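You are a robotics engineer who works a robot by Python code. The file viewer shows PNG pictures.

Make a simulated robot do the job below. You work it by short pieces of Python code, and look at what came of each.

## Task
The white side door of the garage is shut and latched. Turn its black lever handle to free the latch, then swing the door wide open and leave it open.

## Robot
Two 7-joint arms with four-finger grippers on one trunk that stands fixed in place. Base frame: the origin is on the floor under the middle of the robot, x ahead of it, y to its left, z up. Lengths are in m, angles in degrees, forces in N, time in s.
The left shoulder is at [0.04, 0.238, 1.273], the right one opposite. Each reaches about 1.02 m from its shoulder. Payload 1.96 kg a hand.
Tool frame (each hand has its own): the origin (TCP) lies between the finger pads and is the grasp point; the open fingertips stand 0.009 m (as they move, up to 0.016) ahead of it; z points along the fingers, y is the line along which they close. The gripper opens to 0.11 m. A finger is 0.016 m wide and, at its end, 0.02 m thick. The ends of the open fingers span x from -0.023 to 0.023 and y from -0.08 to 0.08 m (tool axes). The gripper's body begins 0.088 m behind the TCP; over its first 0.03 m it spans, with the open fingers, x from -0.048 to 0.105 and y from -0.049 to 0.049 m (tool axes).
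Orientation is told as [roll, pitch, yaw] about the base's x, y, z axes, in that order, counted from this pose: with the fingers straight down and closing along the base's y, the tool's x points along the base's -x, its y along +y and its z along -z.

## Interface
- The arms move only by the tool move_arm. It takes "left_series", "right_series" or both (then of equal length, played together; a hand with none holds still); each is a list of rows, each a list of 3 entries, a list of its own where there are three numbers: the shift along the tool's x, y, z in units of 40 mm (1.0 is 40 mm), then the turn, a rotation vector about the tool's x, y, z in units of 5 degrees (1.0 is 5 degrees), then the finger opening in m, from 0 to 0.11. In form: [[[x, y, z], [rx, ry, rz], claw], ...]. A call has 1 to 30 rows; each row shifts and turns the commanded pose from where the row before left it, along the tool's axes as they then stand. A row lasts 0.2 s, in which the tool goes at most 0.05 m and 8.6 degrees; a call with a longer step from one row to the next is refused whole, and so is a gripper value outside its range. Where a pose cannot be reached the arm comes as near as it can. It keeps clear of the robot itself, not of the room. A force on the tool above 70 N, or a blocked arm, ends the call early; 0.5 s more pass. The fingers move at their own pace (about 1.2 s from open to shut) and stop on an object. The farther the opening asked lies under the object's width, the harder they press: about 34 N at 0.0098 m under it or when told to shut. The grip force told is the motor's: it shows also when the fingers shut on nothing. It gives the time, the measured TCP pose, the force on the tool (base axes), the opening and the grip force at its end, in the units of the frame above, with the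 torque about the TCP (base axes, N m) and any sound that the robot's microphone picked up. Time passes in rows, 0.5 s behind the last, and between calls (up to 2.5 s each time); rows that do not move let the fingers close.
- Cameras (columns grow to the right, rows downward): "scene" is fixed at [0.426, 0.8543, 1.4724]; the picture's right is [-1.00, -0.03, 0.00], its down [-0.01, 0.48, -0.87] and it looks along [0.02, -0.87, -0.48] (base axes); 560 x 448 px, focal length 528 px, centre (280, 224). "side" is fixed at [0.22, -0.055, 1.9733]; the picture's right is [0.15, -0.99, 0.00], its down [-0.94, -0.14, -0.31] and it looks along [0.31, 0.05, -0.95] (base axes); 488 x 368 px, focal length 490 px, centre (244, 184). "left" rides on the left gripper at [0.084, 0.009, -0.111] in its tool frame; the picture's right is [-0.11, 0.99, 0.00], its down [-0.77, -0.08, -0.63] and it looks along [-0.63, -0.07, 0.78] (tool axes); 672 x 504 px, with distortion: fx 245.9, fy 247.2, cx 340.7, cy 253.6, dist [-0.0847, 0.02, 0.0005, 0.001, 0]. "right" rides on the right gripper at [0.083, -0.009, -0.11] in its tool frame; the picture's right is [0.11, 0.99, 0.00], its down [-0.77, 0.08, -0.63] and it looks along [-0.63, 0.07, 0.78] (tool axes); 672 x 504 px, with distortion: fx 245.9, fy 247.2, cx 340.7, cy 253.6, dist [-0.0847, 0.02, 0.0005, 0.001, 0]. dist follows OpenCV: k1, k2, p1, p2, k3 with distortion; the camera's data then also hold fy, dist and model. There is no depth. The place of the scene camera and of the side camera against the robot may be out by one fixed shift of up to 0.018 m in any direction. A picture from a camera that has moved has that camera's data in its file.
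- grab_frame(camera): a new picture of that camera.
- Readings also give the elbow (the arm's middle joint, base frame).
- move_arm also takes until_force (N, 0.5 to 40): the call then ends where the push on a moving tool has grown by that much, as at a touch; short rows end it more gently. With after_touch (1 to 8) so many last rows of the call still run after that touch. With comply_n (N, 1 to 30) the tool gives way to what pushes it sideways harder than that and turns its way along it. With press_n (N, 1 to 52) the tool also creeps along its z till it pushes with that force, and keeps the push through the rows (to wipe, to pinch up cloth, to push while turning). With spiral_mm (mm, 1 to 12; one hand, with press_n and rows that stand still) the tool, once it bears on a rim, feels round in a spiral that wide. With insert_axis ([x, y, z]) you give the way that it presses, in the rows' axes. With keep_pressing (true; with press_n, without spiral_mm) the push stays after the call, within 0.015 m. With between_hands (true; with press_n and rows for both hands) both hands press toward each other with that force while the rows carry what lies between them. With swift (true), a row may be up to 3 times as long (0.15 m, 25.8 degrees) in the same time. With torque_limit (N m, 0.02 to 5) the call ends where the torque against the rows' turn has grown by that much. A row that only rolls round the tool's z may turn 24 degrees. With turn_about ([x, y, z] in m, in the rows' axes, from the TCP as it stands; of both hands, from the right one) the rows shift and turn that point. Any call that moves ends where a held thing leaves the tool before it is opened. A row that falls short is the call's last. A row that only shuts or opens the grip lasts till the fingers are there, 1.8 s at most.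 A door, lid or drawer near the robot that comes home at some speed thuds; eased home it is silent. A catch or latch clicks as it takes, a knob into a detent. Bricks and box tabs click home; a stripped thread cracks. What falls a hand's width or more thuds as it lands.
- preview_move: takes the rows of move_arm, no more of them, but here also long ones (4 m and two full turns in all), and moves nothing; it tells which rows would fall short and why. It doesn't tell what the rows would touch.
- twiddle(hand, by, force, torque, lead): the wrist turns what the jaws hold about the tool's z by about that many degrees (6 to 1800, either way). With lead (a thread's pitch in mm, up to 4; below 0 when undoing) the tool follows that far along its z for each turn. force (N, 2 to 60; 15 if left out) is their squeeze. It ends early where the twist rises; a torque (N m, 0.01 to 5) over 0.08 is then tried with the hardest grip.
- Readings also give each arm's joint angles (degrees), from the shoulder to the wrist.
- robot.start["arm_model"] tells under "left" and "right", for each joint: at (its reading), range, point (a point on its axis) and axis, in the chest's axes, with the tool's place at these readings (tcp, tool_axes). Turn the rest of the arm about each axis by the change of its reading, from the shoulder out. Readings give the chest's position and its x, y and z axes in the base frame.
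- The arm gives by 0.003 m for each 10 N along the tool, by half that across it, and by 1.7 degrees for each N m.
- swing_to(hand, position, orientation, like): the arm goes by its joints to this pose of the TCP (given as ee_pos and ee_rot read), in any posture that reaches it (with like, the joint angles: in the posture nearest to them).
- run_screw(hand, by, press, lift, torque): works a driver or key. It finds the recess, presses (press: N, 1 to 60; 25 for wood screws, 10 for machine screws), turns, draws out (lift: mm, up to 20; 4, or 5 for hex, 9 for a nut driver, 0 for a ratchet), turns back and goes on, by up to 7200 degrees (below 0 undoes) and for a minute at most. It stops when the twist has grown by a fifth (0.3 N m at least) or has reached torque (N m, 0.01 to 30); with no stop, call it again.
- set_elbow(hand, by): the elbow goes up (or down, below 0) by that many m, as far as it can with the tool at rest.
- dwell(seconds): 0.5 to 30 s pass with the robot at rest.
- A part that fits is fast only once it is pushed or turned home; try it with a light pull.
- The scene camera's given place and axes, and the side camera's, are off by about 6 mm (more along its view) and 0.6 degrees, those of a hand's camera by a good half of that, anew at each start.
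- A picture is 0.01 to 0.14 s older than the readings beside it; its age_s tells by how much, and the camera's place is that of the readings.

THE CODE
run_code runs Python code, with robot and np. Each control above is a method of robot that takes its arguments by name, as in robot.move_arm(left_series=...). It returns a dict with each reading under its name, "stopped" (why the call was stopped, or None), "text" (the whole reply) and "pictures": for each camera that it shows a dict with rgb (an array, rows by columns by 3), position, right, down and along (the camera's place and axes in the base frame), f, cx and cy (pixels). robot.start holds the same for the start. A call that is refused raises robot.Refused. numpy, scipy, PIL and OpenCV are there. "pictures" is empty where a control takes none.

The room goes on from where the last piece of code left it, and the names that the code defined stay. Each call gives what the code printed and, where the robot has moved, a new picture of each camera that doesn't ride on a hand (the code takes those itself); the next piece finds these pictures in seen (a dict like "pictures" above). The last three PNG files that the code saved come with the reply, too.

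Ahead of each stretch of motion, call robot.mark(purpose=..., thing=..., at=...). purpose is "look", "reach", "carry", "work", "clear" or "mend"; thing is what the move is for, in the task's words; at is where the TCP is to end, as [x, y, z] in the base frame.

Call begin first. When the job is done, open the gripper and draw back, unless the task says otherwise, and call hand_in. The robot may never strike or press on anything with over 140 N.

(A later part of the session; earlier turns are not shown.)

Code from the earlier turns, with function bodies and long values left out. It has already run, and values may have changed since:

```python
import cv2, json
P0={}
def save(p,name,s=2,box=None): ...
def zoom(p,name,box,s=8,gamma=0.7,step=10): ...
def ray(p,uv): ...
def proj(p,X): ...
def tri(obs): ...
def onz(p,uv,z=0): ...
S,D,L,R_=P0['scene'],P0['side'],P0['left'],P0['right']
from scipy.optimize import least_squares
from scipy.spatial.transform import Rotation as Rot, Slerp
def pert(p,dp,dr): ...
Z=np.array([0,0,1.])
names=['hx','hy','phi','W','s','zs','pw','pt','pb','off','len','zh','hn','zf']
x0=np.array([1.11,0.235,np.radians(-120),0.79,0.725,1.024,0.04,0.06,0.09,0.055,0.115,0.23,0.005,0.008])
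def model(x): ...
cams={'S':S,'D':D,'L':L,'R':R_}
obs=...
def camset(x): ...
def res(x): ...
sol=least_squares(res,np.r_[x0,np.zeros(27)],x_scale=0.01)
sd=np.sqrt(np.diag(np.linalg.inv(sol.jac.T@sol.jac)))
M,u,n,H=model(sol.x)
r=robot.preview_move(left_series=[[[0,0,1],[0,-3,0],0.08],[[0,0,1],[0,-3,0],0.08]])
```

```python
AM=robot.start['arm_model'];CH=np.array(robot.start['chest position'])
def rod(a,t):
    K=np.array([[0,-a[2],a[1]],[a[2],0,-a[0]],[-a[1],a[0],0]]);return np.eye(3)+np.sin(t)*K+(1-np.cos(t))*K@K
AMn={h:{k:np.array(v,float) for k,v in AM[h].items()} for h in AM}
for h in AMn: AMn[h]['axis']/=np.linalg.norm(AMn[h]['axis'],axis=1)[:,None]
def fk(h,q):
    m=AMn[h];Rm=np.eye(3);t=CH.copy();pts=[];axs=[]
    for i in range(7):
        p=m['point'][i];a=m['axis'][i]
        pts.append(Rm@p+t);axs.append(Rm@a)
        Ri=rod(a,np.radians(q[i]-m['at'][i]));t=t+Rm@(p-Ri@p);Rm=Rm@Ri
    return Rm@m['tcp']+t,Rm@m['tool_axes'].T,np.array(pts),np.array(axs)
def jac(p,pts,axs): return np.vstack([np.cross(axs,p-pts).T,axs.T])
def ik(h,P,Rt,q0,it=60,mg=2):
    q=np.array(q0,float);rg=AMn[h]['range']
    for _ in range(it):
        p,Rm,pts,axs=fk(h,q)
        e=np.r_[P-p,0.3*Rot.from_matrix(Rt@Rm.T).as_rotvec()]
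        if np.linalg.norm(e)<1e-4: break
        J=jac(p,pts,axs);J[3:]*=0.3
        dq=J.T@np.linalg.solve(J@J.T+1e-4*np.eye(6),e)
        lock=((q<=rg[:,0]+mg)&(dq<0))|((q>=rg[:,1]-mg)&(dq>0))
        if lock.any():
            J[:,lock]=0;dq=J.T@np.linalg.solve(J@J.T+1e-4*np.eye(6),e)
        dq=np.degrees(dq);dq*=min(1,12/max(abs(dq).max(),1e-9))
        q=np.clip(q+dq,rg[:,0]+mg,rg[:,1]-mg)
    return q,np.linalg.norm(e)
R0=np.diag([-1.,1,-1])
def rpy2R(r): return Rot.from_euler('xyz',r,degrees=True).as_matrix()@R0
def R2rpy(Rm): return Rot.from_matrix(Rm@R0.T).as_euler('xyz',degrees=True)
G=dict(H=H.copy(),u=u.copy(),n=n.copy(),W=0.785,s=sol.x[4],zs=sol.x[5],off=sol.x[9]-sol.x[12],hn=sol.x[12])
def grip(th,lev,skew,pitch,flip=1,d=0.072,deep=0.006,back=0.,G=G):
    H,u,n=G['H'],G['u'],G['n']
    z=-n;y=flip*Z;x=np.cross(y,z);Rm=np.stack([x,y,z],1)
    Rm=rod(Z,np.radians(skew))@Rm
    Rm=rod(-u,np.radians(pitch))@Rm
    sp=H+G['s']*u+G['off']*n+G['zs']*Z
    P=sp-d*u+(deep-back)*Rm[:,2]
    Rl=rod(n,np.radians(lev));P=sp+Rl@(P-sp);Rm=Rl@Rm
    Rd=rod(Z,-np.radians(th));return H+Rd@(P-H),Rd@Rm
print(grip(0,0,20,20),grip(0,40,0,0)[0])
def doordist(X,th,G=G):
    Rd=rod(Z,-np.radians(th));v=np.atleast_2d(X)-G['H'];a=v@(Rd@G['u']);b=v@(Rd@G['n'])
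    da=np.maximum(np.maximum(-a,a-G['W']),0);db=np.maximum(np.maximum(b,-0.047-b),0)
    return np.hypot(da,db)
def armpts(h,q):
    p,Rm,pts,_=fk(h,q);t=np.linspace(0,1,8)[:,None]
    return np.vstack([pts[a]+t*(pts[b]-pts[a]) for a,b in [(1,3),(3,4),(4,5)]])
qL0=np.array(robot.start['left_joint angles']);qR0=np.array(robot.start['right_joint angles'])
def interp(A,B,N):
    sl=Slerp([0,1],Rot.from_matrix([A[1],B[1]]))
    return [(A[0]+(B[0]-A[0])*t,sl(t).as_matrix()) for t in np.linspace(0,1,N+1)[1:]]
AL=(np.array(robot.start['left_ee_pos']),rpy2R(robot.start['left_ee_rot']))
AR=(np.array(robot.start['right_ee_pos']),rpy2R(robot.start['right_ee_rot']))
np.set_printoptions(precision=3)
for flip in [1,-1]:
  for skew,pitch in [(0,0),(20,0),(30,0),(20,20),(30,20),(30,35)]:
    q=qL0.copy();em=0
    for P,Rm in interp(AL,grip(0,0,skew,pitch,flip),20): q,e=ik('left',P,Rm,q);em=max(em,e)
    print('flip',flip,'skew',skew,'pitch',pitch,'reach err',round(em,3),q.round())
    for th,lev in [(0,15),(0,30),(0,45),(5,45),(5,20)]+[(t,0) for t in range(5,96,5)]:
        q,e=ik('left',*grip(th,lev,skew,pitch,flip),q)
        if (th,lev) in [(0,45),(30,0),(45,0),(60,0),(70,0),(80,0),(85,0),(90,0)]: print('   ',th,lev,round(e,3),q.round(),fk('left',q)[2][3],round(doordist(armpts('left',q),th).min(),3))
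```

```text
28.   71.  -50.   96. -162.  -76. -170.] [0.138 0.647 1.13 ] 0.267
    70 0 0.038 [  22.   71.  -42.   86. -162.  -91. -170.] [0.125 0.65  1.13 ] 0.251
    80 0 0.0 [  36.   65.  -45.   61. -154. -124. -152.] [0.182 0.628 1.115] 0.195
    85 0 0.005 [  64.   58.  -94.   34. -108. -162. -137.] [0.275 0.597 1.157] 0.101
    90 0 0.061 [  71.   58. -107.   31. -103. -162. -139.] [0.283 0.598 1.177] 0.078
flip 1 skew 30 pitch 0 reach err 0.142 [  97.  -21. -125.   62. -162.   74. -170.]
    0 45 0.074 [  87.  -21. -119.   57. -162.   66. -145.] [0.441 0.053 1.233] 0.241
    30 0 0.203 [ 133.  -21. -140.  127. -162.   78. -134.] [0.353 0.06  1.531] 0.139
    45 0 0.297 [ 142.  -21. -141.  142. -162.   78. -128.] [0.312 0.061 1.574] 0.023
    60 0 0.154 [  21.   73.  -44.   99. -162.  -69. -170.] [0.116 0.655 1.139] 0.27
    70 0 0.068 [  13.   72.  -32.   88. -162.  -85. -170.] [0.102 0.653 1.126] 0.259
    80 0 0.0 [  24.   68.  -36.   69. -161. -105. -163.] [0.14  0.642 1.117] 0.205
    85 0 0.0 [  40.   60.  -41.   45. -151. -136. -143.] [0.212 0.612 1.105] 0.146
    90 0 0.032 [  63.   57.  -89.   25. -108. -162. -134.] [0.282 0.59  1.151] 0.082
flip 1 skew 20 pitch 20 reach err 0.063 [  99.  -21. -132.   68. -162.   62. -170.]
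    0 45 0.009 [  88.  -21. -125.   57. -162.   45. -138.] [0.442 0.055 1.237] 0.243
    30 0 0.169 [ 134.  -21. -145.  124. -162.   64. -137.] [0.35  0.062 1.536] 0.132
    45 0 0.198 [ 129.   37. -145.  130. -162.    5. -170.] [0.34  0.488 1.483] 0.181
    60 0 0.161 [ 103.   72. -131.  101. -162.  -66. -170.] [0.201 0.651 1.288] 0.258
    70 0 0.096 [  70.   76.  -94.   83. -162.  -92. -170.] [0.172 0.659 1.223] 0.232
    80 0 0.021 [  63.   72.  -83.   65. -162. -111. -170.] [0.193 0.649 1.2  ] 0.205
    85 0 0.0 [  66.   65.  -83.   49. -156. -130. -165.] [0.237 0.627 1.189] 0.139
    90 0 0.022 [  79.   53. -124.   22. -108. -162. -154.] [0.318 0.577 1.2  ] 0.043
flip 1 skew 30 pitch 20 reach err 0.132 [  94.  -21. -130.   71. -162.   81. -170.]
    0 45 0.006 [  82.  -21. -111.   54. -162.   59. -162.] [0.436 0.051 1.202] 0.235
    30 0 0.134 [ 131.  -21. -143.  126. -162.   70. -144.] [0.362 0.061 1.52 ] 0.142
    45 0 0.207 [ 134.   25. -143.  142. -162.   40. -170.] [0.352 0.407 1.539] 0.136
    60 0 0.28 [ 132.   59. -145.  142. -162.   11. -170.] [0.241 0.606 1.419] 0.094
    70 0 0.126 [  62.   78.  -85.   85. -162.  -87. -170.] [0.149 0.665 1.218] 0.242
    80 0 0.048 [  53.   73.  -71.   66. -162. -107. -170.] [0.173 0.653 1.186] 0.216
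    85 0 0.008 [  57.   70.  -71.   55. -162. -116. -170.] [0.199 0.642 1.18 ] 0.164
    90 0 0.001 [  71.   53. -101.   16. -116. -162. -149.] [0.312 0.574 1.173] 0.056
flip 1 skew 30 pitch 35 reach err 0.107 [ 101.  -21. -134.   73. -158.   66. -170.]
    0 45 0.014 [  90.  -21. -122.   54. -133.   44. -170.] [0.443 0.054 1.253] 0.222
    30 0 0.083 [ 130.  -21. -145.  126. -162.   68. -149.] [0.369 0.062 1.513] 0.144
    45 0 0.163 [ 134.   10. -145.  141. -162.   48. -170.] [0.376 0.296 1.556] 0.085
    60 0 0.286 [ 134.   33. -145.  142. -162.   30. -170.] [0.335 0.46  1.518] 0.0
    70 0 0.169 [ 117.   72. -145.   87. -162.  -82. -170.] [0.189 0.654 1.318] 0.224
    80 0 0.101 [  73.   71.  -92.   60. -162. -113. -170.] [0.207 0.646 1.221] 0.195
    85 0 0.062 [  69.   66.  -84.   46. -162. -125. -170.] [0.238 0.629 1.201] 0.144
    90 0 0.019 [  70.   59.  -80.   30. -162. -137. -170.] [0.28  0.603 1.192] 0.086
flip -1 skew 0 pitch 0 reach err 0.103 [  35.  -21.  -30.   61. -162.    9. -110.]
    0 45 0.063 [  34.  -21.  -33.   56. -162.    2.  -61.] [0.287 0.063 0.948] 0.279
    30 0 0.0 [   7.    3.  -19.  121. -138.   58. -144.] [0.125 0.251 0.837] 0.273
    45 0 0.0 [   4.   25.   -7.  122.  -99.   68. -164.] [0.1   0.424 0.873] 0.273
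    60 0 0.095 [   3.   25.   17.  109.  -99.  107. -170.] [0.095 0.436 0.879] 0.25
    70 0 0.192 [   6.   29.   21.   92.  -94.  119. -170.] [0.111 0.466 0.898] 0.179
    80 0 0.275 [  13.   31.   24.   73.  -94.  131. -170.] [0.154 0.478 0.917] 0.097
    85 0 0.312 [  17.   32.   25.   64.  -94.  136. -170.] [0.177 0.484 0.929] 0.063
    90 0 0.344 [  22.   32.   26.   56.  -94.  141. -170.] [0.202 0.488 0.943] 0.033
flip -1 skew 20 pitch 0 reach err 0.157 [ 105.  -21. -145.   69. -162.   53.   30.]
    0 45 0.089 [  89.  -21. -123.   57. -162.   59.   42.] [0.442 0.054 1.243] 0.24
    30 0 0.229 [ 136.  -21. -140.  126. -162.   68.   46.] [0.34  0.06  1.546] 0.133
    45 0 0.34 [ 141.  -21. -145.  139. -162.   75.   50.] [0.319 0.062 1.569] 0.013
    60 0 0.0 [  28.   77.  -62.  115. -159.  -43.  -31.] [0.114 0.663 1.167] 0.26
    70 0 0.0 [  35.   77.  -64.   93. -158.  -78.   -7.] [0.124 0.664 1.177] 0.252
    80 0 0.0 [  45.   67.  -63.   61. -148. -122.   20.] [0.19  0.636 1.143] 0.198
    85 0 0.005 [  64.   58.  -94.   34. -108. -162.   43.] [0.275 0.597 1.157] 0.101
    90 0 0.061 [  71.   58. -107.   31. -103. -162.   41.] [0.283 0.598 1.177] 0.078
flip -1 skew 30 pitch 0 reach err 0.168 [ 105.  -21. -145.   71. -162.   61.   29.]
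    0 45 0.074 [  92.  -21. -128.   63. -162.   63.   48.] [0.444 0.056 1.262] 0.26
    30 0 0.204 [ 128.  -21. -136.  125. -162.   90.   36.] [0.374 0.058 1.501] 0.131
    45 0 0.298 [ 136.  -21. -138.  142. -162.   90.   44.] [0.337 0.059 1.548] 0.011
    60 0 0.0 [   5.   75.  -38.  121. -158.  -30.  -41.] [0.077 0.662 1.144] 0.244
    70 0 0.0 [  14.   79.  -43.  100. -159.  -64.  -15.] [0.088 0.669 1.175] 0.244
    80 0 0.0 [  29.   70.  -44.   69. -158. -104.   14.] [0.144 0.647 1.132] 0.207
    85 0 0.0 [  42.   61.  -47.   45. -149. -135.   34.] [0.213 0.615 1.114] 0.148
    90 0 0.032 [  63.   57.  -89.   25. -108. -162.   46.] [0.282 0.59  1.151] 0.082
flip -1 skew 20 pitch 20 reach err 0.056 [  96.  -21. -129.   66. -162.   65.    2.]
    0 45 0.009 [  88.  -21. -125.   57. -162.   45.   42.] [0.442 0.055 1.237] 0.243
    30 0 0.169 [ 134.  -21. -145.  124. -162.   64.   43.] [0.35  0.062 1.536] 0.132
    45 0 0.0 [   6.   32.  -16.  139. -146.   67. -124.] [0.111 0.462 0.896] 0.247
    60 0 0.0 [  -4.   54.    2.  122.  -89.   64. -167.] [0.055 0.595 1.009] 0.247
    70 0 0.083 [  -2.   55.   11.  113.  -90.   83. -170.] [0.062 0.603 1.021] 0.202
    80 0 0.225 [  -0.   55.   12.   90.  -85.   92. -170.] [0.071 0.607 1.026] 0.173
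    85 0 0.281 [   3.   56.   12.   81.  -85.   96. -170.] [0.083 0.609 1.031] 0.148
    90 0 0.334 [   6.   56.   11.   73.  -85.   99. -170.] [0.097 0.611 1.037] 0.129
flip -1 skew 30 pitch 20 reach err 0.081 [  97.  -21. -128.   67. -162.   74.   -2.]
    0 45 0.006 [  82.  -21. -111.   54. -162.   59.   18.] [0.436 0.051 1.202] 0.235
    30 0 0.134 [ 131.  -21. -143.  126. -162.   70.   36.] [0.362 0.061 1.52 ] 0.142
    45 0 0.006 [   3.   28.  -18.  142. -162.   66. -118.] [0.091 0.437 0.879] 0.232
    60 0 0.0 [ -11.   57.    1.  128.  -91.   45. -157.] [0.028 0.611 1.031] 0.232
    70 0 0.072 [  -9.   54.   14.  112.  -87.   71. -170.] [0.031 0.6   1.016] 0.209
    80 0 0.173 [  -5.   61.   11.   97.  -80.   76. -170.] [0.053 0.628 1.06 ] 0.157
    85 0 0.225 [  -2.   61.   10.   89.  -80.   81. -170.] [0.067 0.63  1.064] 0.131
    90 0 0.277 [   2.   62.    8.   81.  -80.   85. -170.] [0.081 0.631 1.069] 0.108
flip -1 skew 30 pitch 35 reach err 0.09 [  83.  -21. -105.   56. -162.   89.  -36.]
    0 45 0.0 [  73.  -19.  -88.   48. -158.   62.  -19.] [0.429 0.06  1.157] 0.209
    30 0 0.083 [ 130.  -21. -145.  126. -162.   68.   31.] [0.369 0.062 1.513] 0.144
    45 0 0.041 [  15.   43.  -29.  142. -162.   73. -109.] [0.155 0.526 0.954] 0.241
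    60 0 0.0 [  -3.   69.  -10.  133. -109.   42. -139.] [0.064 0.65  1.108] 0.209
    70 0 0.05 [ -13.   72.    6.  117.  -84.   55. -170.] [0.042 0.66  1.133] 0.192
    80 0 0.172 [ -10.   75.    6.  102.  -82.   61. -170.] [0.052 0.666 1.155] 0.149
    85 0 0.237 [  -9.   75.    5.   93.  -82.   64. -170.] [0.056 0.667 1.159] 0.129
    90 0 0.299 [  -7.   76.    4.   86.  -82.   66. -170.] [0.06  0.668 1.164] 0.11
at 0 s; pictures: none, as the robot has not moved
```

```python
def sub1(w,a,b):
    a=a-w*(w@a);b=b-w*(w@b);return np.arctan2(w@np.cross(a,b),a@b)
def sub2(w1,w2,a,b):
    d=w1@w2;al=(d*(w2@a)-w1@b)/(d*d-1);be=(d*(w1@b)-w2@a)/(d*d-1);cr=np.cross(w1,w2)
    g2=(a@a-al*al-be*be-2*al*be*d)/(cr@cr)
    if g2<0: return []
    out=[]
    for s in (1,-1):
        c=al*w1+be*w2+s*np.sqrt(g2)*cr;out.append((sub1(w1,c,b),sub1(w2,a,c)))
    return out
wrap=lambda x:(x+180)%360-180
def allik(h,P,Rt,q3s=np.arange(-144,145,4.),mg=2):
    m=AMn[h];A=m['axis'];Sh=m['point'][1];E=m['point'][3];W0=m['point'][5];T0=m['tool_axes'].T;rg=m['range'];at=m['at']
    Rall=Rt@T0.T;W=P-CH+Rall@(W0-m['tcp']);dist=np.linalg.norm(W-Sh)
    if 'tab' not in m:
        qs=np.linspace(2,144,200);m['tab']=(np.array([np.linalg.norm(E+rod(A[3],np.radians(q-at[3]))@(W0-E)-Sh) for q in qs]),qs)
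    ds,qs=m['tab'];i0=ds.argmax()
    if dist>ds.max() or dist<ds.min(): return np.zeros((0,7))
    q4=np.interp(-dist,-ds[i0:],qs[i0:]);R4=rod(A[3],np.radians(q4-at[3]));w=E+R4@(W0-E)-Sh;out=[]
    for q3 in q3s:
        R3=rod(A[2],np.radians(q3-at[2]))
        for t1,t2 in sub2(A[0],A[1],R3@w,(W-Sh)):
            q1,q2=wrap(np.degrees(t1)+at[0]),wrap(np.degrees(t2)+at[1])
            if not(rg[0,0]+mg<q1<rg[0,1]-mg and rg[1,0]+mg<q2<rg[1,1]-mg): continue
            Rw=(rod(A[0],t1)@rod(A[1],t2)@R3@R4).T@Rall
            for t5,t6 in sub2(A[4],A[5],A[6],Rw@A[6]):
                R7=(rod(A[4],t5)@rod(A[5],t6)).T@Rw;t7=sub1(A[6],A[4],R7@A[4])
                q=np.array([q1,q2,q3,q4,*wrap(np.degrees([t5,t6,t7])+at[4:])])
                if (q>rg[:,0]+mg).all() and (q<rg[:,1]-mg).all(): out.append(q)
    return np.array(out).reshape(-1,7)
print(allik('left',*AL,q3s=[-74.6]),AMn['left']['tab'][0][[0,20,-1]],AMn['left']['tab'][0].max())
import time;t0=time.time()
def rng(Q,sg):
    Q=Q[np.sign(Q[:,5])==sg]
    return '    --     ' if len(Q)==0 else '%4d..%4d '%(Q[:,2].min(),Q[:,2].max())
st=[(0,0),(0,40),(15,0),(30,0),(45,0),(60,0),(75,0),(85,0)]
print(st)
for skew in [-15,0,15,30]:
  for pitch in [0,20,40,60]:
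    Qs=[allik('left',*grip(th,lev,skew,pitch,-1),q3s=np.arange(-144,145,8.)) for th,lev in st]
    for sg in (1,-1): print('%3d %3d %2d|'%(skew,pitch,sg),'|'.join(rng(Q,sg) for Q in Qs))
print(time.time()-t0)
```

```text
[[  99.84    39.111  -74.6    127.773  155.236 -127.805  139.976]
 [  99.84    39.111  -74.6    127.773 -115.958  127.803 -131.22 ]] [0.787 0.788 0.32 ] 0.7887779106667632
[(0, 0), (0, 40), (15, 0), (30, 0), (45, 0), (60, 0), (75, 0), (85, 0)]
-15   0  1| -144.. -56 |-136.. -48 |-144.. -16 |-144..  -8 |-144..  24 |-144..  16 |-144..-104 |    --     
-15   0 -1| -144.. -40 |-136.. -48 |-144.. -16 |-144..   0 |-144..  24 |-144.. -88 |-144..-104 |    --     
-15  20  1| -144..-144 |-144.. -32 |-144.. -40 |-144..  -8 |-144..  -8 |-144.. 144 |-144.. 144 |    --     
-15  20 -1| -144.. -40 |-144.. -32 |-144.. -24 |-144..   0 |-144..   8 |-144.. 144 |-144.. 144 |    --     
-15  40  1| -136.. -64 |-144.. -32 |-144.. -56 |-144.. -32 |-136..  -8 |-144.. 144 |-144.. 144 |-144.. 144 
-15  40 -1| -128.. -40 |-144.. -32 |-144.. -24 |-144..  -8 |-136..  -8 |-112.. 144 |   0.. 144 |-144.. 144 
-15  60  1| -112.. -72 |    --     |-144.. -24 |-144.. -48 |-144..  40 |-128.. 144 |-144.. 144 |-144.. 144 
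-15  60 -1| -112.. -72 |    --     |-136.. -24 |-144.. -32 |-144..  40 |-144.. 144 |-136.. 144 |  88.. 144 
  0   0  1| -136.. -48 |-128.. -56 |-144.. -56 |-144..  -8 |-144..  24 |-144..  24 |-144..  -8 |    --     
  0   0 -1| -136.. -48 |-128.. -56 |-144.. -24 |-144..   0 |-144..  32 |-144..  16 |-144..  -8 |    --     
  0  20  1|  -64.. -48 |-136..-104 |-144..-112 |-144.. -32 |-144..   0 |-144.. 144 |-144.. 144 |    --     
  0  20 -1| -128.. -48 |-136.. -40 |-144.. -32 |-144..  -8 |-144..  16 | -56.. 144 |-144.. 144 |    --     
  0  40  1| -120.. -88 |-144.. -40 |-120.. -32 |-144.. -16 |-136..  24 | -56.. 144 |-144.. 144 |-144.. 144 
  0  40 -1|  -96.. -56 |-144.. -40 |-144.. -32 |-144.. -16 |-136..  24 |-144.. 144 | -16.. 144 |-144.. 144 
  0  60  1|     --     |-128.. -48 |-144.. -32 |-144.. -32 |-144..  40 |-144.. 144 |-144.. 144 |-144.. 144 
  0  60 -1|     --     |-112.. -48 |-144.. -32 |-144.. -32 |-144..  40 |-144.. 144 |-144.. 144 |-120.. 144 
 15   0  1| -112.. -72 |-112.. -72 |-144.. -32 |-144..  -8 |-144..   8 |-144..  40 |-144..  24 |    --     
 15   0 -1| -112.. -72 |-112.. -72 |-144.. -32 |-144..  -8 |-144..  24 |-144..  40 |-144.. -48 |    --     
 15  20  1|  -88.. -72 | -56.. -56 |-120.. -40 |-144.. -80 |-144..   8 |-144.. 144 |-144.. 144 |-144.. -40 
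 15  20 -1| -112.. -96 |-128.. -64 |-144.. -40 |-144.. -16 |-144..  24 | -64.. 144 |-144.. 144 |-144.. -40 
 15  40  1|     --     |-128.. -72 |-136.. -40 | -40.. -24 |-104.. -24 |-144.. 144 |-144.. 144 |-144.. 144 
 15  40 -1|     --     |-128.. -48 |-136.. -40 |-144.. -24 |-128..   0 |-144.. 144 | -80.. 144 | 120.. 144 
 15  60  1|     --     |    --     |-136.. -48 |-144.. -48 |-136.. -24 |-144.. 144 |-144.. 144 |-144.. 144 
 15  60 -1|     --     |    --     | -64.. -48 |-144.. -48 |-136.. -24 |-144.. 144 |-144.. 144 |-136.. 144 
 30   0  1|     --     |    --     |-136.. -40 |-144.. -40 |-144..  16 |-144..  48 |-144..  40 |-144..   0 
 30   0 -1|     --     |    --     |-136.. -40 |-144.. -24 |-144..  16 |-144..  48 |-144.. -40 |-144.. -16 
 30  20  1|     --     |    --     |-120.. -48 |-144.. -24 |    --     |-144.. 144 |-144.. 144 |-144.. 144 
 30  20 -1|     --     |    --     |-136.. -48 |-144.. -24 |    --     |-144.. 144 |-144.. 144 |-144.. 144 
 30  40  1|     --     |    --     |-128.. -48 |-104.. -32 |    --     |-144.. 144 |-144.. 144 |-144.. 144 
 30  40 -1|     --     |    --     |-128.. -48 |-144.. -32 |    --     |-144.. 144 |-112.. 144 | -24.. 144 
 30  60  1|     --     |    --     |-128.. -56 |-144.. -56 |    --     |-144.. 144 | -24.. 144 |-144.. 144 
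 30  60 -1|     --     |    --     |-128.. -56 |-144.. -40 |    --     |-144.. 144 |-144.. 144 |-144.. 144 
1.0445058345794678
at 0 s; pictures: none, as the robot has not moved
```

```python
def allik_sw(h,P,Rt,N=90,mg=2):
    m=AMn[h];A=m['axis'];Sh=m['point'][1];E=m['point'][3];W0=m['point'][5];T0=m['tool_axes'].T;rg=m['range'];at=m['at']
    Rall=Rt@T0.T;W=P-CH+Rall@(W0-m['tcp']);dist=np.linalg.norm(W-Sh)
    if 'tab' not in m: allik(h,P,Rt,q3s=[0])
    ds,qs=m['tab'];i0=ds.argmax()
    if dist>ds.max() or dist<ds.min(): return np.zeros((0,7))
    q4=np.interp(-dist,-ds[i0:],qs[i0:]);R4=rod(A[3],np.radians(q4-at[3]));w=E+R4@(W0-E)-Sh;out=[]
    a=w/np.linalg.norm(w);b=(W-Sh)/dist;c=np.cross(a,b);Rb=rod(c/np.linalg.norm(c),np.arctan2(np.linalg.norm(c),a@b))
    for psi in np.linspace(0,2*np.pi,N,endpoint=False):
        Rs=rod(b,psi)@Rb
        for t1,t2 in sub2(A[0],A[1],A[2],Rs@A[2]):
            q1,q2=wrap(np.degrees(t1)+at[0]),wrap(np.degrees(t2)+at[1])
            if not(rg[0,0]+mg<q1<rg[0,1]-mg and rg[1,0]+mg<q2<rg[1,1]-mg): continue
            R3=(rod(A[0],t1)@rod(A[1],t2)).T@Rs;q3=wrap(np.degrees(sub1(A[2],A[1],R3@A[1]))+at[2])
            Rw=(Rs@R4).T@Rall
            for t5,t6 in sub2(A[4],A[5],A[6],Rw@A[6]):
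                R7=(rod(A[4],t5)@rod(A[5],t6)).T@Rw;t7=sub1(A[6],A[4],R7@A[4])
                q=np.array([q1,q2,q3,q4,*wrap(np.degrees([t5,t6,t7])+at[4:])])
                if (q>rg[:,0]+mg).all() and (q<rg[:,1]-mg).all(): out.append(q)
    return np.array(out).reshape(-1,7)
def margin(h,Q):
    rg=AMn[h]['range'];return np.minimum(Q-rg[:,0],rg[:,1]-Q).min(-1)
def dp(h,poses,ths,step=30):
    prev=None;hist=[]
    for k,(ps,th) in enumerate(zip(poses,ths)):
        Q=allik_sw(h,*ps,N=72)
        if th>60 and len(Q): Q=Q[[doordist(armpts(h,q),th).min()>0.10 for q in Q]]
        if len(Q)==0: break
        c=(np.maximum(0,20-margin(h,Q))**2)*0.5
        if prev is None: cost=c;bp=None
        else:
            d=Q[:,None]-prev[0][None];t=(d**2).sum(-1)+prev[1][None]+1e9*(abs(d).max(-1)>step)
            bp=t.argmin(1);cost=t.min(1)+c
            if cost.min()>1e8: break
        prev=(Q,cost);hist.append((Q,cost,bp))
    if not hist: return []
    i=hist[-1][1].argmin();path=[]
    for Q,c,bp in hist[::-1]:
        path.append(Q[i]);i=bp[i] if bp is not None else 0
    return path[::-1]
st=[(0,l) for l in range(0,41,10)]+[(4,40),(5,30),(6,20),(7,10)]+[(t,0) for t in range(8,97,2)]
t0=time.time();RES={}
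for skew in [-15,0,10,20]:
  for pitch in [-10,0,15,30,45]:
    for flip in (1,-1):
        p=dp('left',[grip(a,b,skew,pitch,flip) for a,b in st],[a for a,b in st]);RES[skew,pitch,flip]=p
        if len(p): print(skew,pitch,flip,st[len(p)-1],p[0].round(),p[-1].round(),margin('left',np.array(p)).min().round())
print(time.time()-t0)
```

```text
-15 -10 1 (72, 0) [  74.  -11. -116.   56.  113.   53. -140.] [  69.   58. -105.   62.  -62.  151.  -99.] 3.0
-15 -10 -1 (72, 0) [  74.  -11. -116.   56.  113.   53.   40.] [  69.   58. -105.   62.  -62.  151.   81.] 3.0
-15 0 1 (74, 0) [  82.  -12. -124.   62.  132.   50. -141.] [  77.   58. -114.   59.  -66.  151.  -99.] 7.0
-15 0 -1 (74, 0) [  84.  -13. -128.   62.  -20.  -52. -111.] [  77.   58. -114.   59. -122. -151.   25.] 9.0
-15 15 1 (78, 0) [ 48. -13. -50.  66.  22. -37. -60.] [  82.   56. -115.   52.  -85.  156. -104.] 8.0
-15 15 -1 (78, 0) [ 48. -13. -50.  66.  22. -37. 120.] [  82.   56. -115.   52.  -85.  156.   76.] 8.0
-15 30 1 (80, 0) [  75.   -7.  -90.   64. -156.   39.  137.] [  79.   59.  -97.   56. -101.  151.  -91.] 5.0
-15 30 -1 (80, 0) [ 70.  -8. -81.  64.  44. -43. 150.] [  90.   57. -120.   56.  -83.  141.   90.] 4.0
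-15 45 1 (82, 0) [  69.  -13.  -67.   55. -150.   62.  101.] [  77.   61.  -84.   61. -117.  148.  -83.] 8.0
-15 45 -1 (68, 0) [ 69. -13. -67.  54.  63. -62. 135.] [  42.   62.  -38.   97.  161. -124.   62.] 3.0
0 -10 1 (76, 0) [  67.  -14. -104.   55.  119.   62. -163.] [ 60.  61. -92.  57. -58. 147. -89.] 3.0
0 -10 -1 (76, 0) [  65.  -13. -100.   55.  117.   60.   15.] [ 60.  61. -92.  57. -58. 147.  91.] 3.0
0 0 1 (78, 0) [  78.  -14. -117.   62.  142.   64. -164.] [ 65.  61. -93.  53. -68. 149. -91.] 7.0
0 0 -1 (78, 0) [  76.  -13. -113.   62.   -6.  -63. -133.] [  69.   61. -102.   53. -123. -149.   28.] 8.0
0 15 1 (82, 0) [  80.  -12. -108.   66.   16.  -56.   27.] [  75.   58. -103.   43.  -88.  159. -106.] 5.0
0 15 -1 (82, 0) [ 54. -14. -65.  66.   1. -52. 161.] [  75.   58. -103.   43.  -88.  159.   74.] 5.0
0 30 1 (82, 0) [  84.  -14. -107.   63.   42.  -53.    8.] [  94.   61. -128.   56.  -63.  125.  -83.] 9.0
0 30 -1 (70, 0) [ 64. -14. -71.  63.  29. -64. 159.] [  21.   55.   -7.   94.  162. -124.   57.] 2.0
0 45 1 (84, 0) [  83.  -16.  -97.   54. -145.   60.  130.] [  69.   65.  -72.   62. -106.  133.  -73.] 7.0
0 45 -1 (76, 0) [ 75. -17. -81.  54.  58. -69. 157.] [  34.   62.  -22.   87.  160. -132.   52.] 4.0
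10 -10 1 (0, 30) [ 62. -17. -97.  51. -25. -69.  45.] [ 55. -21. -85.  47. -30. -64.  63.] 2.0
10 -10 -1 (0, 30) [  62.  -17.  -97.   51.  -25.  -69. -135.] [  55.  -21.  -85.   47.  -30.  -64. -117.] 2.0
10 0 1 (80, 0) [ 60. -16. -86.  58. -18. -64.  24.] [ 55.  63. -74.  52. -67. 143. -80.] 4.0
10 0 -1 (80, 0) [  68.  -16. -101.   58.   -5.  -70. -143.] [  63.   63.  -91.   52. -129. -141.   26.] 6.0
10 15 1 (84, 0) [ 67. -15. -89.  62.  11. -69.  12.] [  74.   59. -101.   40.  -78.  152.  -99.] 8.0
10 15 -1 (84, 0) [ 65. -15. -85.  62. 151.  68. -29.] [  74.   59. -101.   40.  -78.  152.   81.] 5.0
10 30 1 (84, 0) [ 77. -17. -95.  59.  39. -70.   5.] [  89.   64. -119.   54.  -61.  122.  -81.] 5.0
10 30 -1 (74, 0) [ 61. -19. -68.  59.  22. -74. 165.] [  18.   56.   -2.   89.  160. -123.   50.] 4.0
10 45 1 (82, 0) [ 79. -21. -89.  49.  59. -75. -13.] [  35.   60.  -16.   75.  161. -140. -134.] 2.0
10 45 -1 (82, 0) [ 77. -21. -85.  49.  56. -76. 166.] [  35.   60.  -16.   75.  161. -140.   46.] 2.0
20 15 1 (86, 0) [ 71. -21. -97.  55.  19. -80.  23.] [ 61.  60. -70.  37. -89. 150. -91.] 2.0
20 15 -1 (86, 0) [ 67. -21. -89.  55. 148.  79. -28.] [ 72.  60. -99.  37. -69. 145.  86.] 2.0
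27.820820331573486
at 0 s; pictures: none, as the robot has not moved
```

```python
print('shelf post foot',onz(S,(418,388)),'corner',onz(S,(305,272)),'wall',onz(S,(425,313)),onz(S,(220,358)))
def rows_from(A,poses,claws):
    rows=[];P,Rm=A
    if np.isscalar(claws): claws=[claws]*len(poses)
    for (P2,R2),c in zip(poses,claws):
        rows.append([(Rm.T@(P2-P)/0.04).tolist(),(np.degrees(Rot.from_matrix(Rm.T@R2).as_rotvec())/5).tolist(),float(c)]);P,Rm=P2,R2
    return rows
PARK=(np.array([0.37,-0.47,0.97]),rod(Z,np.radians(-25))@AR[1])
for skew,pitch in [(0,0),(0,15),(10,0),(10,15),(0,30),(10,30)]:
  for flip in (1,-1):
    stt=[(0,40),(5,40),(10,0)]+[(t,0) for t in list(range(15,76,5))+[78,80,82,84]]
    ps=[(AL[0]+[0.05,0,-0.02],AL[1]),grip(0,0,skew,pitch,flip,back=0.1),grip(0,0,skew,pitch,flip)]+[grip(a,b,skew,pitch,flip) for a,b in stt]
    try:
        r=robot.preview_move(left_series=rows_from(AL,ps,0.06),right_series=rows_from(AR,[PARK]*len(ps),0.11))
        print(skew,pitch,flip,r['text'])
    except Exception as e: print(skew,pitch,flip,e)
print({i+4:s for i,s in enumerate(stt)})
```

```text
shelf post foot [-0.045 -0.568  0.   ] corner [ 0.36  -1.315  0.   ] wall [-0.165 -1.008  0.   ] [ 0.704 -0.705  0.   ]
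0 0 1 left hand would fall short: row 2, 3, 4, 5, 6, 7, 8, 9, 10, 11, 12, 13, 14, 15, 16, 17, 18, 19, 20, 21, 22, 23 (row 2: the arm would meet the robot's body; short by 0.161 m and 46.0 degrees; no clear posture reaches the last pose from here; it does with the tool turned by [19.0, -8.0, 21.0] degrees about the base axes)
0 0 -1 left hand would fall short: row 2, 3, 4, 5, 6, 7, 8, 9, 10, 11, 12, 13, 14, 21, 22, 23 (row 2: joint 5 at its end (1 is at the shoulder); short by 0.204 m and 44.0 degrees; no clear posture reaches the last pose from here; it does with the tool turned by [19.0, -8.0, 21.0] degrees about the base axes)
0 15 1 left hand would fall short: row 2, 3, 4, 5, 6, 7, 8, 9, 10, 11, 12, 13, 14, 15, 16, 17, 18, 19, 20, 21, 22, 23 (row 2: the arm would meet the robot's body; short by 0.101 m and 28.0 degrees; no clear posture reaches the last pose from here; it does with the tool turned by [28.0, -12.0, 0.0] degrees about the base axes)
0 15 -1 left hand would fall short: row 2, 3, 4, 5, 6, 7, 8, 9, 10, 11, 12, 13, 14, 15, 23 (row 2: joint 5 at its end (1 is at the shoulder); short by 0.147 m and 28.0 degrees; no clear posture reaches the last pose from here; it does with the tool turned by [28.0, -12.0, 0.0] degrees about the base axes)
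10 0 1 left hand would fall short: row 2, 3, 4, 5, 6, 7, 8, 9, 10, 11, 12, 13, 14, 15, 16, 17, 18, 19, 20, 21, 22, 23 (row 2: the arm would meet the robot's body; short by 0.147 m and 39.0 degrees; no clear posture reaches the last pose from here; it does with the tool turned by [29.0, -7.0, 0.0] degrees about the base axes)
10 0 -1 left hand would fall short: row 2, 3, 4, 5, 6, 7, 8, 9, 10, 11, 12, 13, 14, 15, 16, 17, 18, 23 (row 2: joint 5 at its end (1 is at the shoulder); short by 0.224 m and 50.0 degrees; no clear posture reaches the last pose from here; it does with the tool turned by [29.0, -7.0, 0.0] degrees about the base axes)
10 15 1 left hand would fall short: row 2, 3, 4, 5, 6, 7, 8, 9, 10, 11, 12, 13, 14, 15, 16, 17, 18, 19, 20, 21, 22, 23 (row 2: the arm would meet the robot's body; short by 0.078 m and 20.0 degrees; another posture of the arm reaches the last pose)
10 15 -1 left hand would fall short: row 2, 3, 4, 5, 6, 7, 8, 9, 10, 11, 12, 13, 14, 15, 16, 17, 18, 19, 20, 21, 22, 23 (row 2: joint 5 at its end (1 is at the shoulder); short by 0.156 m and 31.0 degrees; another posture of the arm reaches the last pose)
0 30 1 left hand would fall short: row 4, 5, 6, 7, 8, 9, 10, 11, 12, 13, 14, 15, 16, 17, 18, 19, 20, 21, 22, 23 (row 4: joint 5, 7 at its end (1 is at the shoulder); short by 0.025 m and 20.0 degrees; another posture of the arm reaches the last pose)
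0 30 -1 left hand would fall short: row 4, 5, 6, 7, 8, 9, 10, 11, 12, 13, 14, 15, 16, 17, 18, 19, 20, 21, 22, 23 (row 4: joint 5 at its end (1 is at the shoulder); short by 0.027 m and 22.0 degrees; another posture of the arm reaches the last pose)
10 30 1 left hand would fall short: row 3, 5, 6, 7, 8, 9, 10, 11, 12, 13, 14, 15, 16, 17, 18, 19, 20, 21, 22, 23 (row 3: the arm would meet the robot's body; short by 0.069 m and 0.0 degrees; another posture of the arm reaches the last pose)
10 30 -1 left hand would fall short: row 5, 6, 7, 8, 9, 10, 11, 12, 13, 14, 15, 16, 17, 18, 19, 20 (row 5: joint 5 at its end (1 is at the shoulder); short by 0.054 m and 4.0 degrees; another posture of the arm reaches the last pose)
{4: (0, 40), 5: (5, 40), 6: (10, 0), 7: (15, 0), 8: (20, 0), 9: (25, 0), 10: (30, 0), 11: (35, 0), 12: (40, 0), 13: (45, 0), 14: (50, 0), 15: (55, 0), 16: (60, 0), 17: (65, 0), 18: (70, 0), 19: (75, 0), 20: (78, 0), 21: (80, 0), 22: (82, 0), 23: (84, 0)}
at 0 s; pictures: scene, side
```

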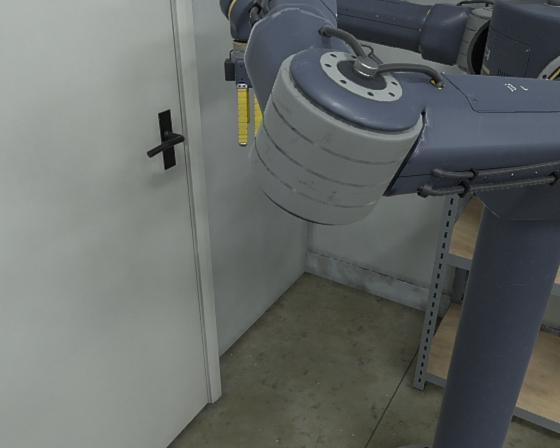

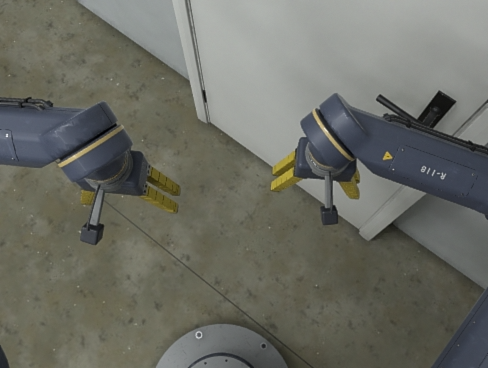

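```python
for key in [(0,0,-1),(10,0,-1),(0,45,1)]:
    print(key)
    for s_,q in list(zip(st,RES[key]))[::4]: print('  ',s_,q.round(),fk('left',q)[2][3])
def jpath(q0,q1,N,h='left'):
    return [fk(h,q0+(q1-q0)*t)[:2] for t in np.linspace(0,1,N+1)[1:]]
stt=[(0,20),(0,42),(5,42),(10,0)]+[(t,0) for t in [20,30,40,50,60,70,75,78,80,82,84]]
for skew,pitch,flip,seed in [(0,0,-1,(0,0,-1)),(5,5,-1,(0,0,-1)),(10,0,-1,(10,0,-1)),(10,8,-1,(10,0,-1)),(0,45,1,(0,45,1)),(0,38,1,(0,45,1))]:
    qp,e=ik('left',*grip(0,0,skew,pitch,flip,back=0.1),RES[seed][0])
    ps=jpath(qL0,qp,14)+[grip(0,0,skew,pitch,flip)]+[grip(a,b,skew,pitch,flip) for a,b in stt]
    r=robot.preview_move(left_series=rows_from(AL,ps,0.06),right_series=rows_from(AR,[PARK]*len(ps),0.11))
    print(skew,pitch,flip,qp.round(),r['text'])
print({i+16:s for i,s in enumerate(stt)})
```

```text
(0, 0, -1)
   (0, 0) [  76.  -13. -113.   62.   -6.  -63. -133.] [0.447 0.106 1.155]
   (0, 40) [  64.  -15. -101.   54.  -21.  -55. -102.] [0.413 0.094 1.081]
   (7, 10) [  77.   -4. -116.   82.   -9.  -69. -120.] [0.465 0.181 1.161]
   (14, 0) [  83.    4. -123.   99.  -11.  -74. -124.] [0.478 0.242 1.2  ]
   (22, 0) [  84.   15. -126.  113.  -23.  -71. -123.] [0.469 0.328 1.205]
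   (30, 0) [  84.   28. -129.  121.  -42.  -61. -122.] [0.438 0.424 1.208]
   (38, 0) [  84.   43. -130.  124.  -69.  -47. -112.] [0.378 0.52  1.214]
   (46, 0) [  84.   56. -129.  121. -110.  -40.  -79.] [0.302 0.593 1.224]
   (54, 0) [  89.   64. -134.  113. -135.  -55.  -47.] [0.254 0.626 1.247]
   (62, 0) [  85.   69. -126.   99. -146.  -77.  -22.] [0.219 0.643 1.238]
   (70, 0) [  77.   69. -113.   81. -144. -106.   -2.] [0.221 0.639 1.216]
   (78, 0) [  69.   61. -102.   53. -123. -149.   28.] [0.267 0.609 1.18 ]
(10, 0, -1)
   (0, 0) [  68.  -16. -101.   58.   -5.  -70. -143.] [0.425 0.085 1.113]
   (0, 40) [  62.  -17.  -93.   54.   -9.  -61. -115.] [0.403 0.077 1.074]
   (7, 10) [  72.   -5. -109.   81.    0.  -79. -128.] [0.453 0.165 1.129]
   (14, 0) [  77.    3. -116.  100.   -2.  -85. -131.] [0.469 0.233 1.159]
   (22, 0) [  77.   15. -119.  115.  -12.  -81. -133.] [0.461 0.323 1.16 ]
   (30, 0) [  76.   29. -121.  125.  -28.  -69. -135.] [0.426 0.426 1.16 ]
   (38, 0) [  83.   40. -132.  129.  -49.  -60. -123.] [0.388 0.506 1.207]
   (46, 0) [  84.   56. -132.  127.  -85.  -43. -103.] [0.302 0.593 1.222]
   (54, 0) [  84.   69. -128.  118. -128.  -45.  -61.] [0.222 0.641 1.231]
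   (62, 0) [  77.   75. -117.  105. -148.  -65.  -29.] [0.178 0.657 1.226]
   (70, 0) [  67.   74. -102.   87. -149.  -92.   -7.] [0.179 0.655 1.207]
   (78, 0) [  63.   66.  -92.   61. -137. -128.   16.] [0.224 0.631 1.178]
(0, 45, 1)
   (0, 0) [  83.  -16.  -97.   54. -145.   60.  130.] [0.452 0.082 1.22 ]
   (0, 40) [  68.  -10.  -79.   51. -122.   35.  127.] [0.441 0.128 1.118]
   (7, 10) [  81.   -2.  -95.   78. -146.   57.  139.] [0.475 0.19  1.201]
   (14, 0) [  87.    5. -101.   97. -153.   63.  140.] [0.482 0.245 1.24 ]
   (22, 0) [  87.   16. -103.  113. -155.   61.  138.] [0.473 0.331 1.245]
   (30, 0) [  87.   29. -104.  125. -152.   55.  131.] [0.443 0.422 1.243]
   (38, 0) [  86.   43. -103.  131. -140.   47.  114.] [0.385 0.516 1.238]
   (46, 0) [  83.   57. -100.  132. -115.   42.   80.] [0.303 0.594 1.233]
   (54, 0) [ 77.  69. -91. 127. -89.  50.  39.] [0.224 0.64  1.228]
   (62, 0) [ 66.  75. -78. 116. -79.  68.   7.] [0.175 0.658 1.22 ]
   (70, 0) [ 60.  76. -68. 101. -80.  89. -20.] [0.167 0.66  1.213]
   (78, 0) [ 63.  72. -69.  82. -90. 113. -47.] [0.197 0.648 1.207]
0 0 -1 [  73.   -4. -110.   87.   -1.  -81. -136.] left hand would fall short: row 28, 29, 30 (row 28: joint 6 at its end (1 is at the shoulder); short by 0.008 m and 1.0 degrees; no clear posture reaches the last pose from here; it does with the tool turned by [19.0, -8.0, 21.0] degrees about the base axes)
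5 5 -1 [  73.   -6. -106.   87.   10.  -87. -141.] left hand would fall short: row 29, 30 (row 29: joint 6 at its end (1 is at the shoulder); short by 0.005 m and 0.0 degrees; no clear posture reaches the last pose from here; it does with the tool turned by [28.0, -9.0, 0.0] degrees about the base axes)
10 0 -1 [  63.   -8.  -98.   82.   -2.  -89. -146.] left hand would fall short: row 30 (row 30: joint 6 at its end (1 is at the shoulder); short by 0.023 m and 2.0 degrees; no clear posture reaches the last pose from here; it does with the tool turned by [29.0, -7.0, 0.0] degrees about the base axes)
10 8 -1 [  66.   -8.  -95.   86.   10.  -90. -154.] left hand would fall short: row 30 (row 30: joint 6 at its end (1 is at the shoulder); short by 0.006 m and 1.0 degrees; no clear posture reaches the last pose from here; it does with the tool turned by [10.0, -4.0, 11.0] degrees about the base axes)
0 45 1 [  92.   -8.  -97.   78. -148.   72.  139.] every row is in reach
0 38 1 [  90.   -6.  -99.   84. -160.   72.  149.] left hand would fall short: row 20, 21 (row 20: joint 5 at its end (1 is at the shoulder); short by 0.061 m and 5.0 degrees; another posture of the arm reaches the last pose)
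{16: (0, 20), 17: (0, 42), 18: (5, 42), 19: (10, 0), 20: (20, 0), 21: (30, 0), 22: (40, 0), 23: (50, 0), 24: (60, 0), 25: (70, 0), 26: (75, 0), 27: (78, 0), 28: (80, 0), 29: (82, 0), 30: (84, 0)}
at 0 s; pictures: scene, side
```

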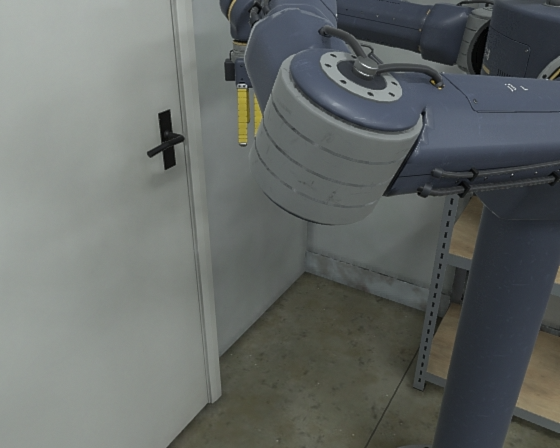

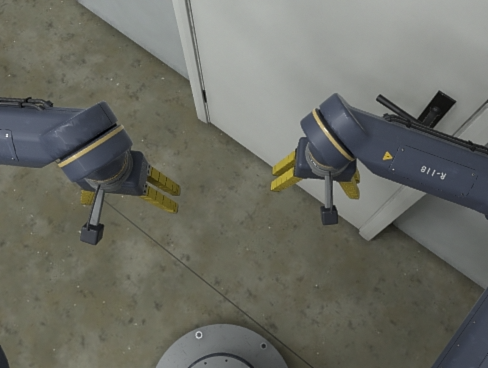

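```python
stt=[(0,20),(0,45),(5,45),(10,0)]+[(t,0) for t in [20,30,40,50,60,70,75,80,82,84,86]]
for skew,pitch in [(10,4),(13,5),(15,5),(15,10),(18,8)]:
    qp,e=ik('left',*grip(0,0,skew,pitch,-1,back=0.1),RES[10,0,-1][0])
    ps=jpath(qL0,qp,14)+[grip(0,0,skew,pitch,-1)]+[grip(a,b,skew,pitch,-1) for a,b in stt]
    r=robot.preview_move(left_series=rows_from(AL,ps,0.06),right_series=rows_from(AR,[PARK]*len(ps),0.11))
    print(skew,pitch,qp.round(),r['text'][:150])
qp,e=ik('left',*grip(0,0,10,5,-1,back=0.1),RES[10,0,-1][0])
prev=AL
for t in np.linspace(0,1,15)[1:]:
    p,Rm,pts,_=fk('left',qL0+(qp-qL0)*t)
    print(p,Rm[:,2],pts[3],'door',doordist(p,0),'step',round(np.linalg.norm(p-prev[0]),3),round(np.degrees(Rot.from_matrix(prev[1].T@Rm).magnitude()),1));prev=(p,Rm)
q=qR0.copy()
for P,Rm in interp(AR,PARK,8):
    q,e=ik('right',P,Rm,q);print(q.round(),fk('right',q)[2][3],round(e,3))
zoom(S,'a.png',(380,0,560,448),2,step=50)
```

```text
10 4 [  64.   -8.  -97.   84.    4.  -90. -150.] left hand would fall short: row 29, 30 (row 29: joint 6 at its end (1 is at the shoulder); short by 0.017 m and 1.0 degrees; no clear posture reaches 
13 5 [  63.  -10.  -95.   83.    6.  -93. -151.] left hand would fall short: row 29, 30 (row 29: joint 6 at its end (1 is at the shoulder); short by 0.005 m and 1.0 degrees; no clear posture reaches 
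15 5 [  62.  -11.  -94.   81.    6.  -95. -151.] left hand would fall short: row 30 (row 30: joint 6 at its end (1 is at the shoulder); short by 0.022 m and 2.0 degrees; no clear posture reaches the 
15 10 [  64.  -11.  -92.   83.   13.  -97. -155.] left hand would fall short: row 30 (row 30: joint 6 at its end (1 is at the shoulder); short by 0.012 m and 1.0 degrees; no clear posture reaches the 
18 8 [  62.  -14.  -92.   80.   10.  -99. -153.] left hand would fall short: row 30 (row 30: joint 6 at its end (1 is at the shoulder); short by 0.007 m and 1.0 degrees; no clear posture reaches the 
[0.422 0.099 1.178] [-0.074 -0.164 -0.984] [0.413 0.472 1.327] door [0.521] step 0.063 14.5
[0.42  0.036 1.168] [-0.166 -0.338 -0.927] [0.428 0.449 1.31 ] door [0.492] step 0.064 14.1
[ 0.415 -0.028  1.166] [-0.257 -0.509 -0.822] [0.442 0.426 1.293] door [0.465] step 0.064 13.7
[ 0.412 -0.09   1.173] [-0.323 -0.667 -0.672] [0.453 0.402 1.275] door [0.437] step 0.062 13.4
[ 0.417 -0.146  1.186] [-0.343 -0.801 -0.49 ] [0.461 0.377 1.255] door [0.405] step 0.058 13.0
[ 0.432 -0.196  1.2  ] [-0.305 -0.905 -0.298] [0.467 0.352 1.235] door [0.367] step 0.054 12.8
[ 0.457 -0.238  1.211] [-0.203 -0.972 -0.119] [0.471 0.326 1.215] door [0.324] step 0.05 12.6
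[ 0.492 -0.27   1.214] [-0.047 -0.999  0.025] [0.472 0.301 1.195] door [0.278] step 0.048 12.6
[ 0.532 -0.293  1.204] [ 0.147 -0.982  0.117] [0.471 0.275 1.174] door [0.232] step 0.047 12.6
[ 0.572 -0.306  1.182] [ 0.357 -0.922  0.151] [0.468 0.248 1.154] door [0.191] step 0.047 12.7
[ 0.607 -0.309  1.149] [ 0.557 -0.82   0.131] [0.462 0.222 1.135] door [0.159] step 0.048 13.0
[ 0.633 -0.303  1.108] [ 0.729 -0.681  0.071] [0.453 0.196 1.117] door [0.14] step 0.048 13.3
[ 0.645 -0.29   1.065] [ 0.858 -0.514 -0.009] [0.443 0.17  1.099] door [0.135] step 0.047 13.6
[ 0.645 -0.273  1.023] [ 0.94  -0.33  -0.086] [0.43  0.145 1.083] door [0.144] step 0.045 14.0
[  94.   43.  -85.  120. -123.  117. -140.] [ 0.386 -0.514  1.299] 0.0
[  92.   49.  -86.  124. -124.  115. -139.] [ 0.355 -0.55   1.285] 0.0
[  90.   55.  -86.  127. -125.  114. -139.] [ 0.318 -0.584  1.274] 0.0
[  88.   62.  -87.  130. -126.  112. -139.] [ 0.277 -0.613  1.265] 0.0
[  85.   68.  -87.  131. -128.  109. -140.] [ 0.232 -0.638  1.258] 0.0
[  83.   75.  -88.  131. -128.  106. -141.] [ 0.187 -0.657  1.255] 0.0
[  80.   81.  -89.  130. -128.  101. -142.] [ 0.142 -0.67   1.255] 0.0
[  78.   86.  -90.  129. -128.   97. -144.] [ 0.1   -0.678  1.259] 0.0
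at 0 s; pictures: scene, side, a.png
```

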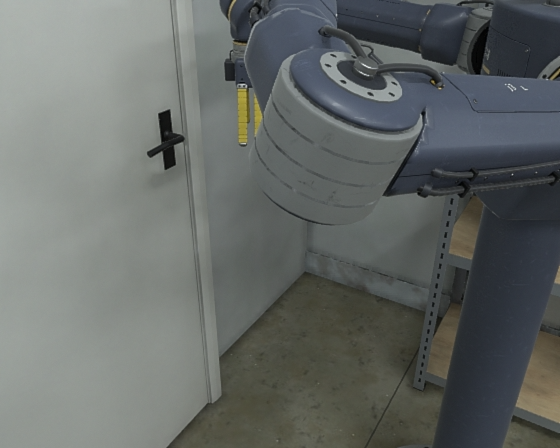

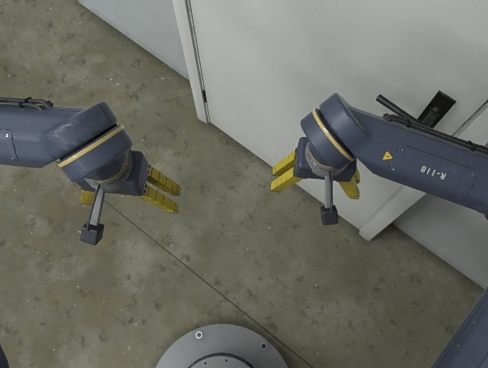

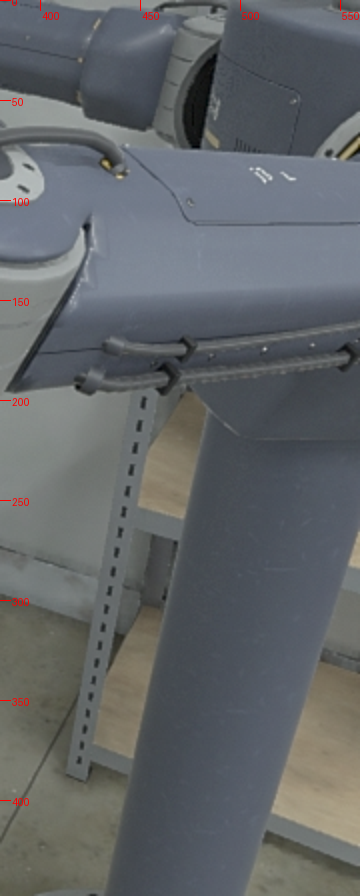

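```python
from scipy.optimize import minimize
SK,PI=15,7
qp,e=ik('left',*grip(0,0,SK,PI,-1,back=0.09),RES[10,0,-1][0]);print(qp)
def bez(c,t): 
    t=np.asarray(t)[:,None];return (1-t)**3*qL0+3*(1-t)**2*t*c[:7]+3*(1-t)*t*t*c[7:]+t**3*qp
def rs(c):
    Q=bez(c,np.linspace(0,1,15));F=[fk('left',q)[:2] for q in Q];r=[]
    for a,b in zip(F,F[1:]): r+=list((b[0]-a[0])/0.03)+list(np.degrees(Rot.from_matrix(a[1].T@b[1]).as_rotvec())/8.6)
    return np.r_[r,(np.diff(Q,axis=0)/np.array([8,8,8,8,12,30,12])).ravel()]
c=least_squares(rs,np.r_[qL0+(qp-qL0)/3,qL0+2*(qp-qL0)/3]).x
N=26
def ease(N,a=0.15):
    t=(np.arange(N)+.5)/N;v=np.minimum(1,np.minimum(t,1-t)/a*0.8+0.2);return np.cumsum(v)/v.sum()
Q=bez(c,ease(N));LP=[fk('left',q)[:2] for q in Q];LP[-1]=grip(0,0,SK,PI,-1,back=0.09)
PARK=(np.array([0.41,-0.48,0.92]),rod(Z,np.radians(-25))@AR[1])
sl=Slerp([0,1],Rot.from_matrix([AR[1],PARK[1]]));tt=np.clip(np.r_[ease(13),np.ones(N-13)],0,1)
RP=[(AR[0]+(PARK[0]-AR[0])*t,sl(t).as_matrix()) for t in tt]
rowsL=rows_from(AL,LP,list(np.r_[np.linspace(0.105,0.06,10),[0.06]*(N-10)]));rowsR=rows_from(AR,RP,0.11)
for q,(p,Rm),rl,(pr,_) in zip(Q,LP,rowsL,RP):
    seg=pr+np.linspace(0,.28,8)[:,None]*Z
    print(q.round(),p,doordist(p,0),round(np.linalg.norm(rl[0])*.04,3),round(np.linalg.norm(rl[1])*5,1),round(np.linalg.norm(seg-p,axis=1).min(),2))
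print(max(np.linalg.norm(r[0])*.04 for r in rowsR))
ext=[grip(0,0,SK,PI,-1),grip(0,45,SK,PI,-1),grip(15,0,SK,PI,-1),grip(30,0,SK,PI,-1)]
print(robot.preview_move(left_series=rows_from(AL,LP+ext,0.06),right_series=rows_from(AR,RP+[PARK]*4,0.11))['text'])
```

```text
[  63.598  -11.782  -93.487   79.818    8.761  -93.869 -152.615]
[  99.   40.  -75.  127. -114.  124. -131.] [0.424 0.154 1.193] [0.546] 0.009 2.2 0.32
[  99.   40.  -76.  125. -112.  119. -130.] [0.435 0.145 1.188] [0.531] 0.015 3.4 0.33
[  99.   41.  -78.  123. -108.  111. -130.] [0.45  0.131 1.181] [0.512] 0.021 4.8 0.34
[  98.   41.  -80.  120. -104.  101. -129.] [0.467 0.113 1.172] [0.488] 0.027 6.3 0.35
[  97.   41.  -83.  118.  -98.   91. -129.] [0.483 0.092 1.162] [0.464] 0.028 6.9 0.36
[  95.   41.  -85.  115.  -93.   81. -130.] [0.498 0.071 1.152] [0.44] 0.028 6.8 0.37
[  94.   41.  -87.  113.  -88.   71. -130.] [0.512 0.049 1.143] [0.418] 0.028 6.7 0.38
[  93.   40.  -89.  112.  -83.   62. -131.] [0.524 0.026 1.135] [0.396] 0.027 6.6 0.39
[  91.   39.  -91.  110.  -78.   52. -132.] [0.536 0.003 1.126] [0.374] 0.027 6.4 0.4
[  90.   38.  -93.  108.  -73.   43. -134.] [ 0.548 -0.019  1.118] [0.353] 0.027 6.2 0.41
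[  88.   36.  -95.  107.  -68.   33. -135.] [ 0.56  -0.042  1.11 ] [0.332] 0.026 6.1 0.43
[  86.   34.  -97.  106.  -62.   24. -137.] [ 0.572 -0.063  1.102] [0.31] 0.026 5.9 0.43
[  84.   32.  -98.  104.  -57.   15. -139.] [ 0.584 -0.085  1.094] [0.289] 0.026 5.8 0.43
[  82.   29.  -99.  103.  -52.    6. -140.] [ 0.596 -0.106  1.085] [0.269] 0.026 5.7 0.42
[  81.   27. -100.  102.  -46.   -3. -142.] [ 0.608 -0.127  1.076] [0.248] 0.025 5.7 0.4
[  79.   24. -101.  100.  -41.  -13. -144.] [ 0.619 -0.147  1.067] [0.228] 0.025 5.7 0.39
[  77.   20. -102.   99.  -35.  -22. -146.] [ 0.63  -0.166  1.058] [0.209] 0.024 5.9 0.38
[  75.   17. -102.   97.  -30.  -31. -147.] [ 0.64  -0.185  1.049] [0.191] 0.023 6.0 0.37
[  73.   13. -101.   95.  -24.  -40. -149.] [ 0.649 -0.203  1.041] [0.174] 0.022 6.3 0.37
[  71.    9. -101.   93.  -18.  -50. -150.] [ 0.656 -0.22   1.034] [0.16] 0.02 6.5 0.36
[  69.    5. -100.   91.  -12.  -59. -151.] [ 0.661 -0.237  1.028] [0.148] 0.018 6.8 0.35
[  68.    0.  -99.   88.   -6.  -69. -152.] [ 0.663 -0.252  1.025] [0.138] 0.016 7.1 0.34
[  66.   -4.  -97.   85.   -1.  -78. -152.] [ 0.662 -0.265  1.023] [0.133] 0.013 6.8 0.33
[  65.   -8.  -95.   83.    4.  -86. -153.] [ 0.659 -0.274  1.024] [0.131] 0.01 5.5 0.32
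[  64.  -10.  -94.   81.    7.  -91. -153.] [ 0.655 -0.28   1.024] [0.131] 0.007 4.0 0.32
[  64.  -12.  -93.   80.    9.  -94. -153.] [ 0.652 -0.284  1.025] [0.132] 0.004 2.4 0.31
0.03525170258986329
every row is in reach
at 0 s; pictures: scene, side
```

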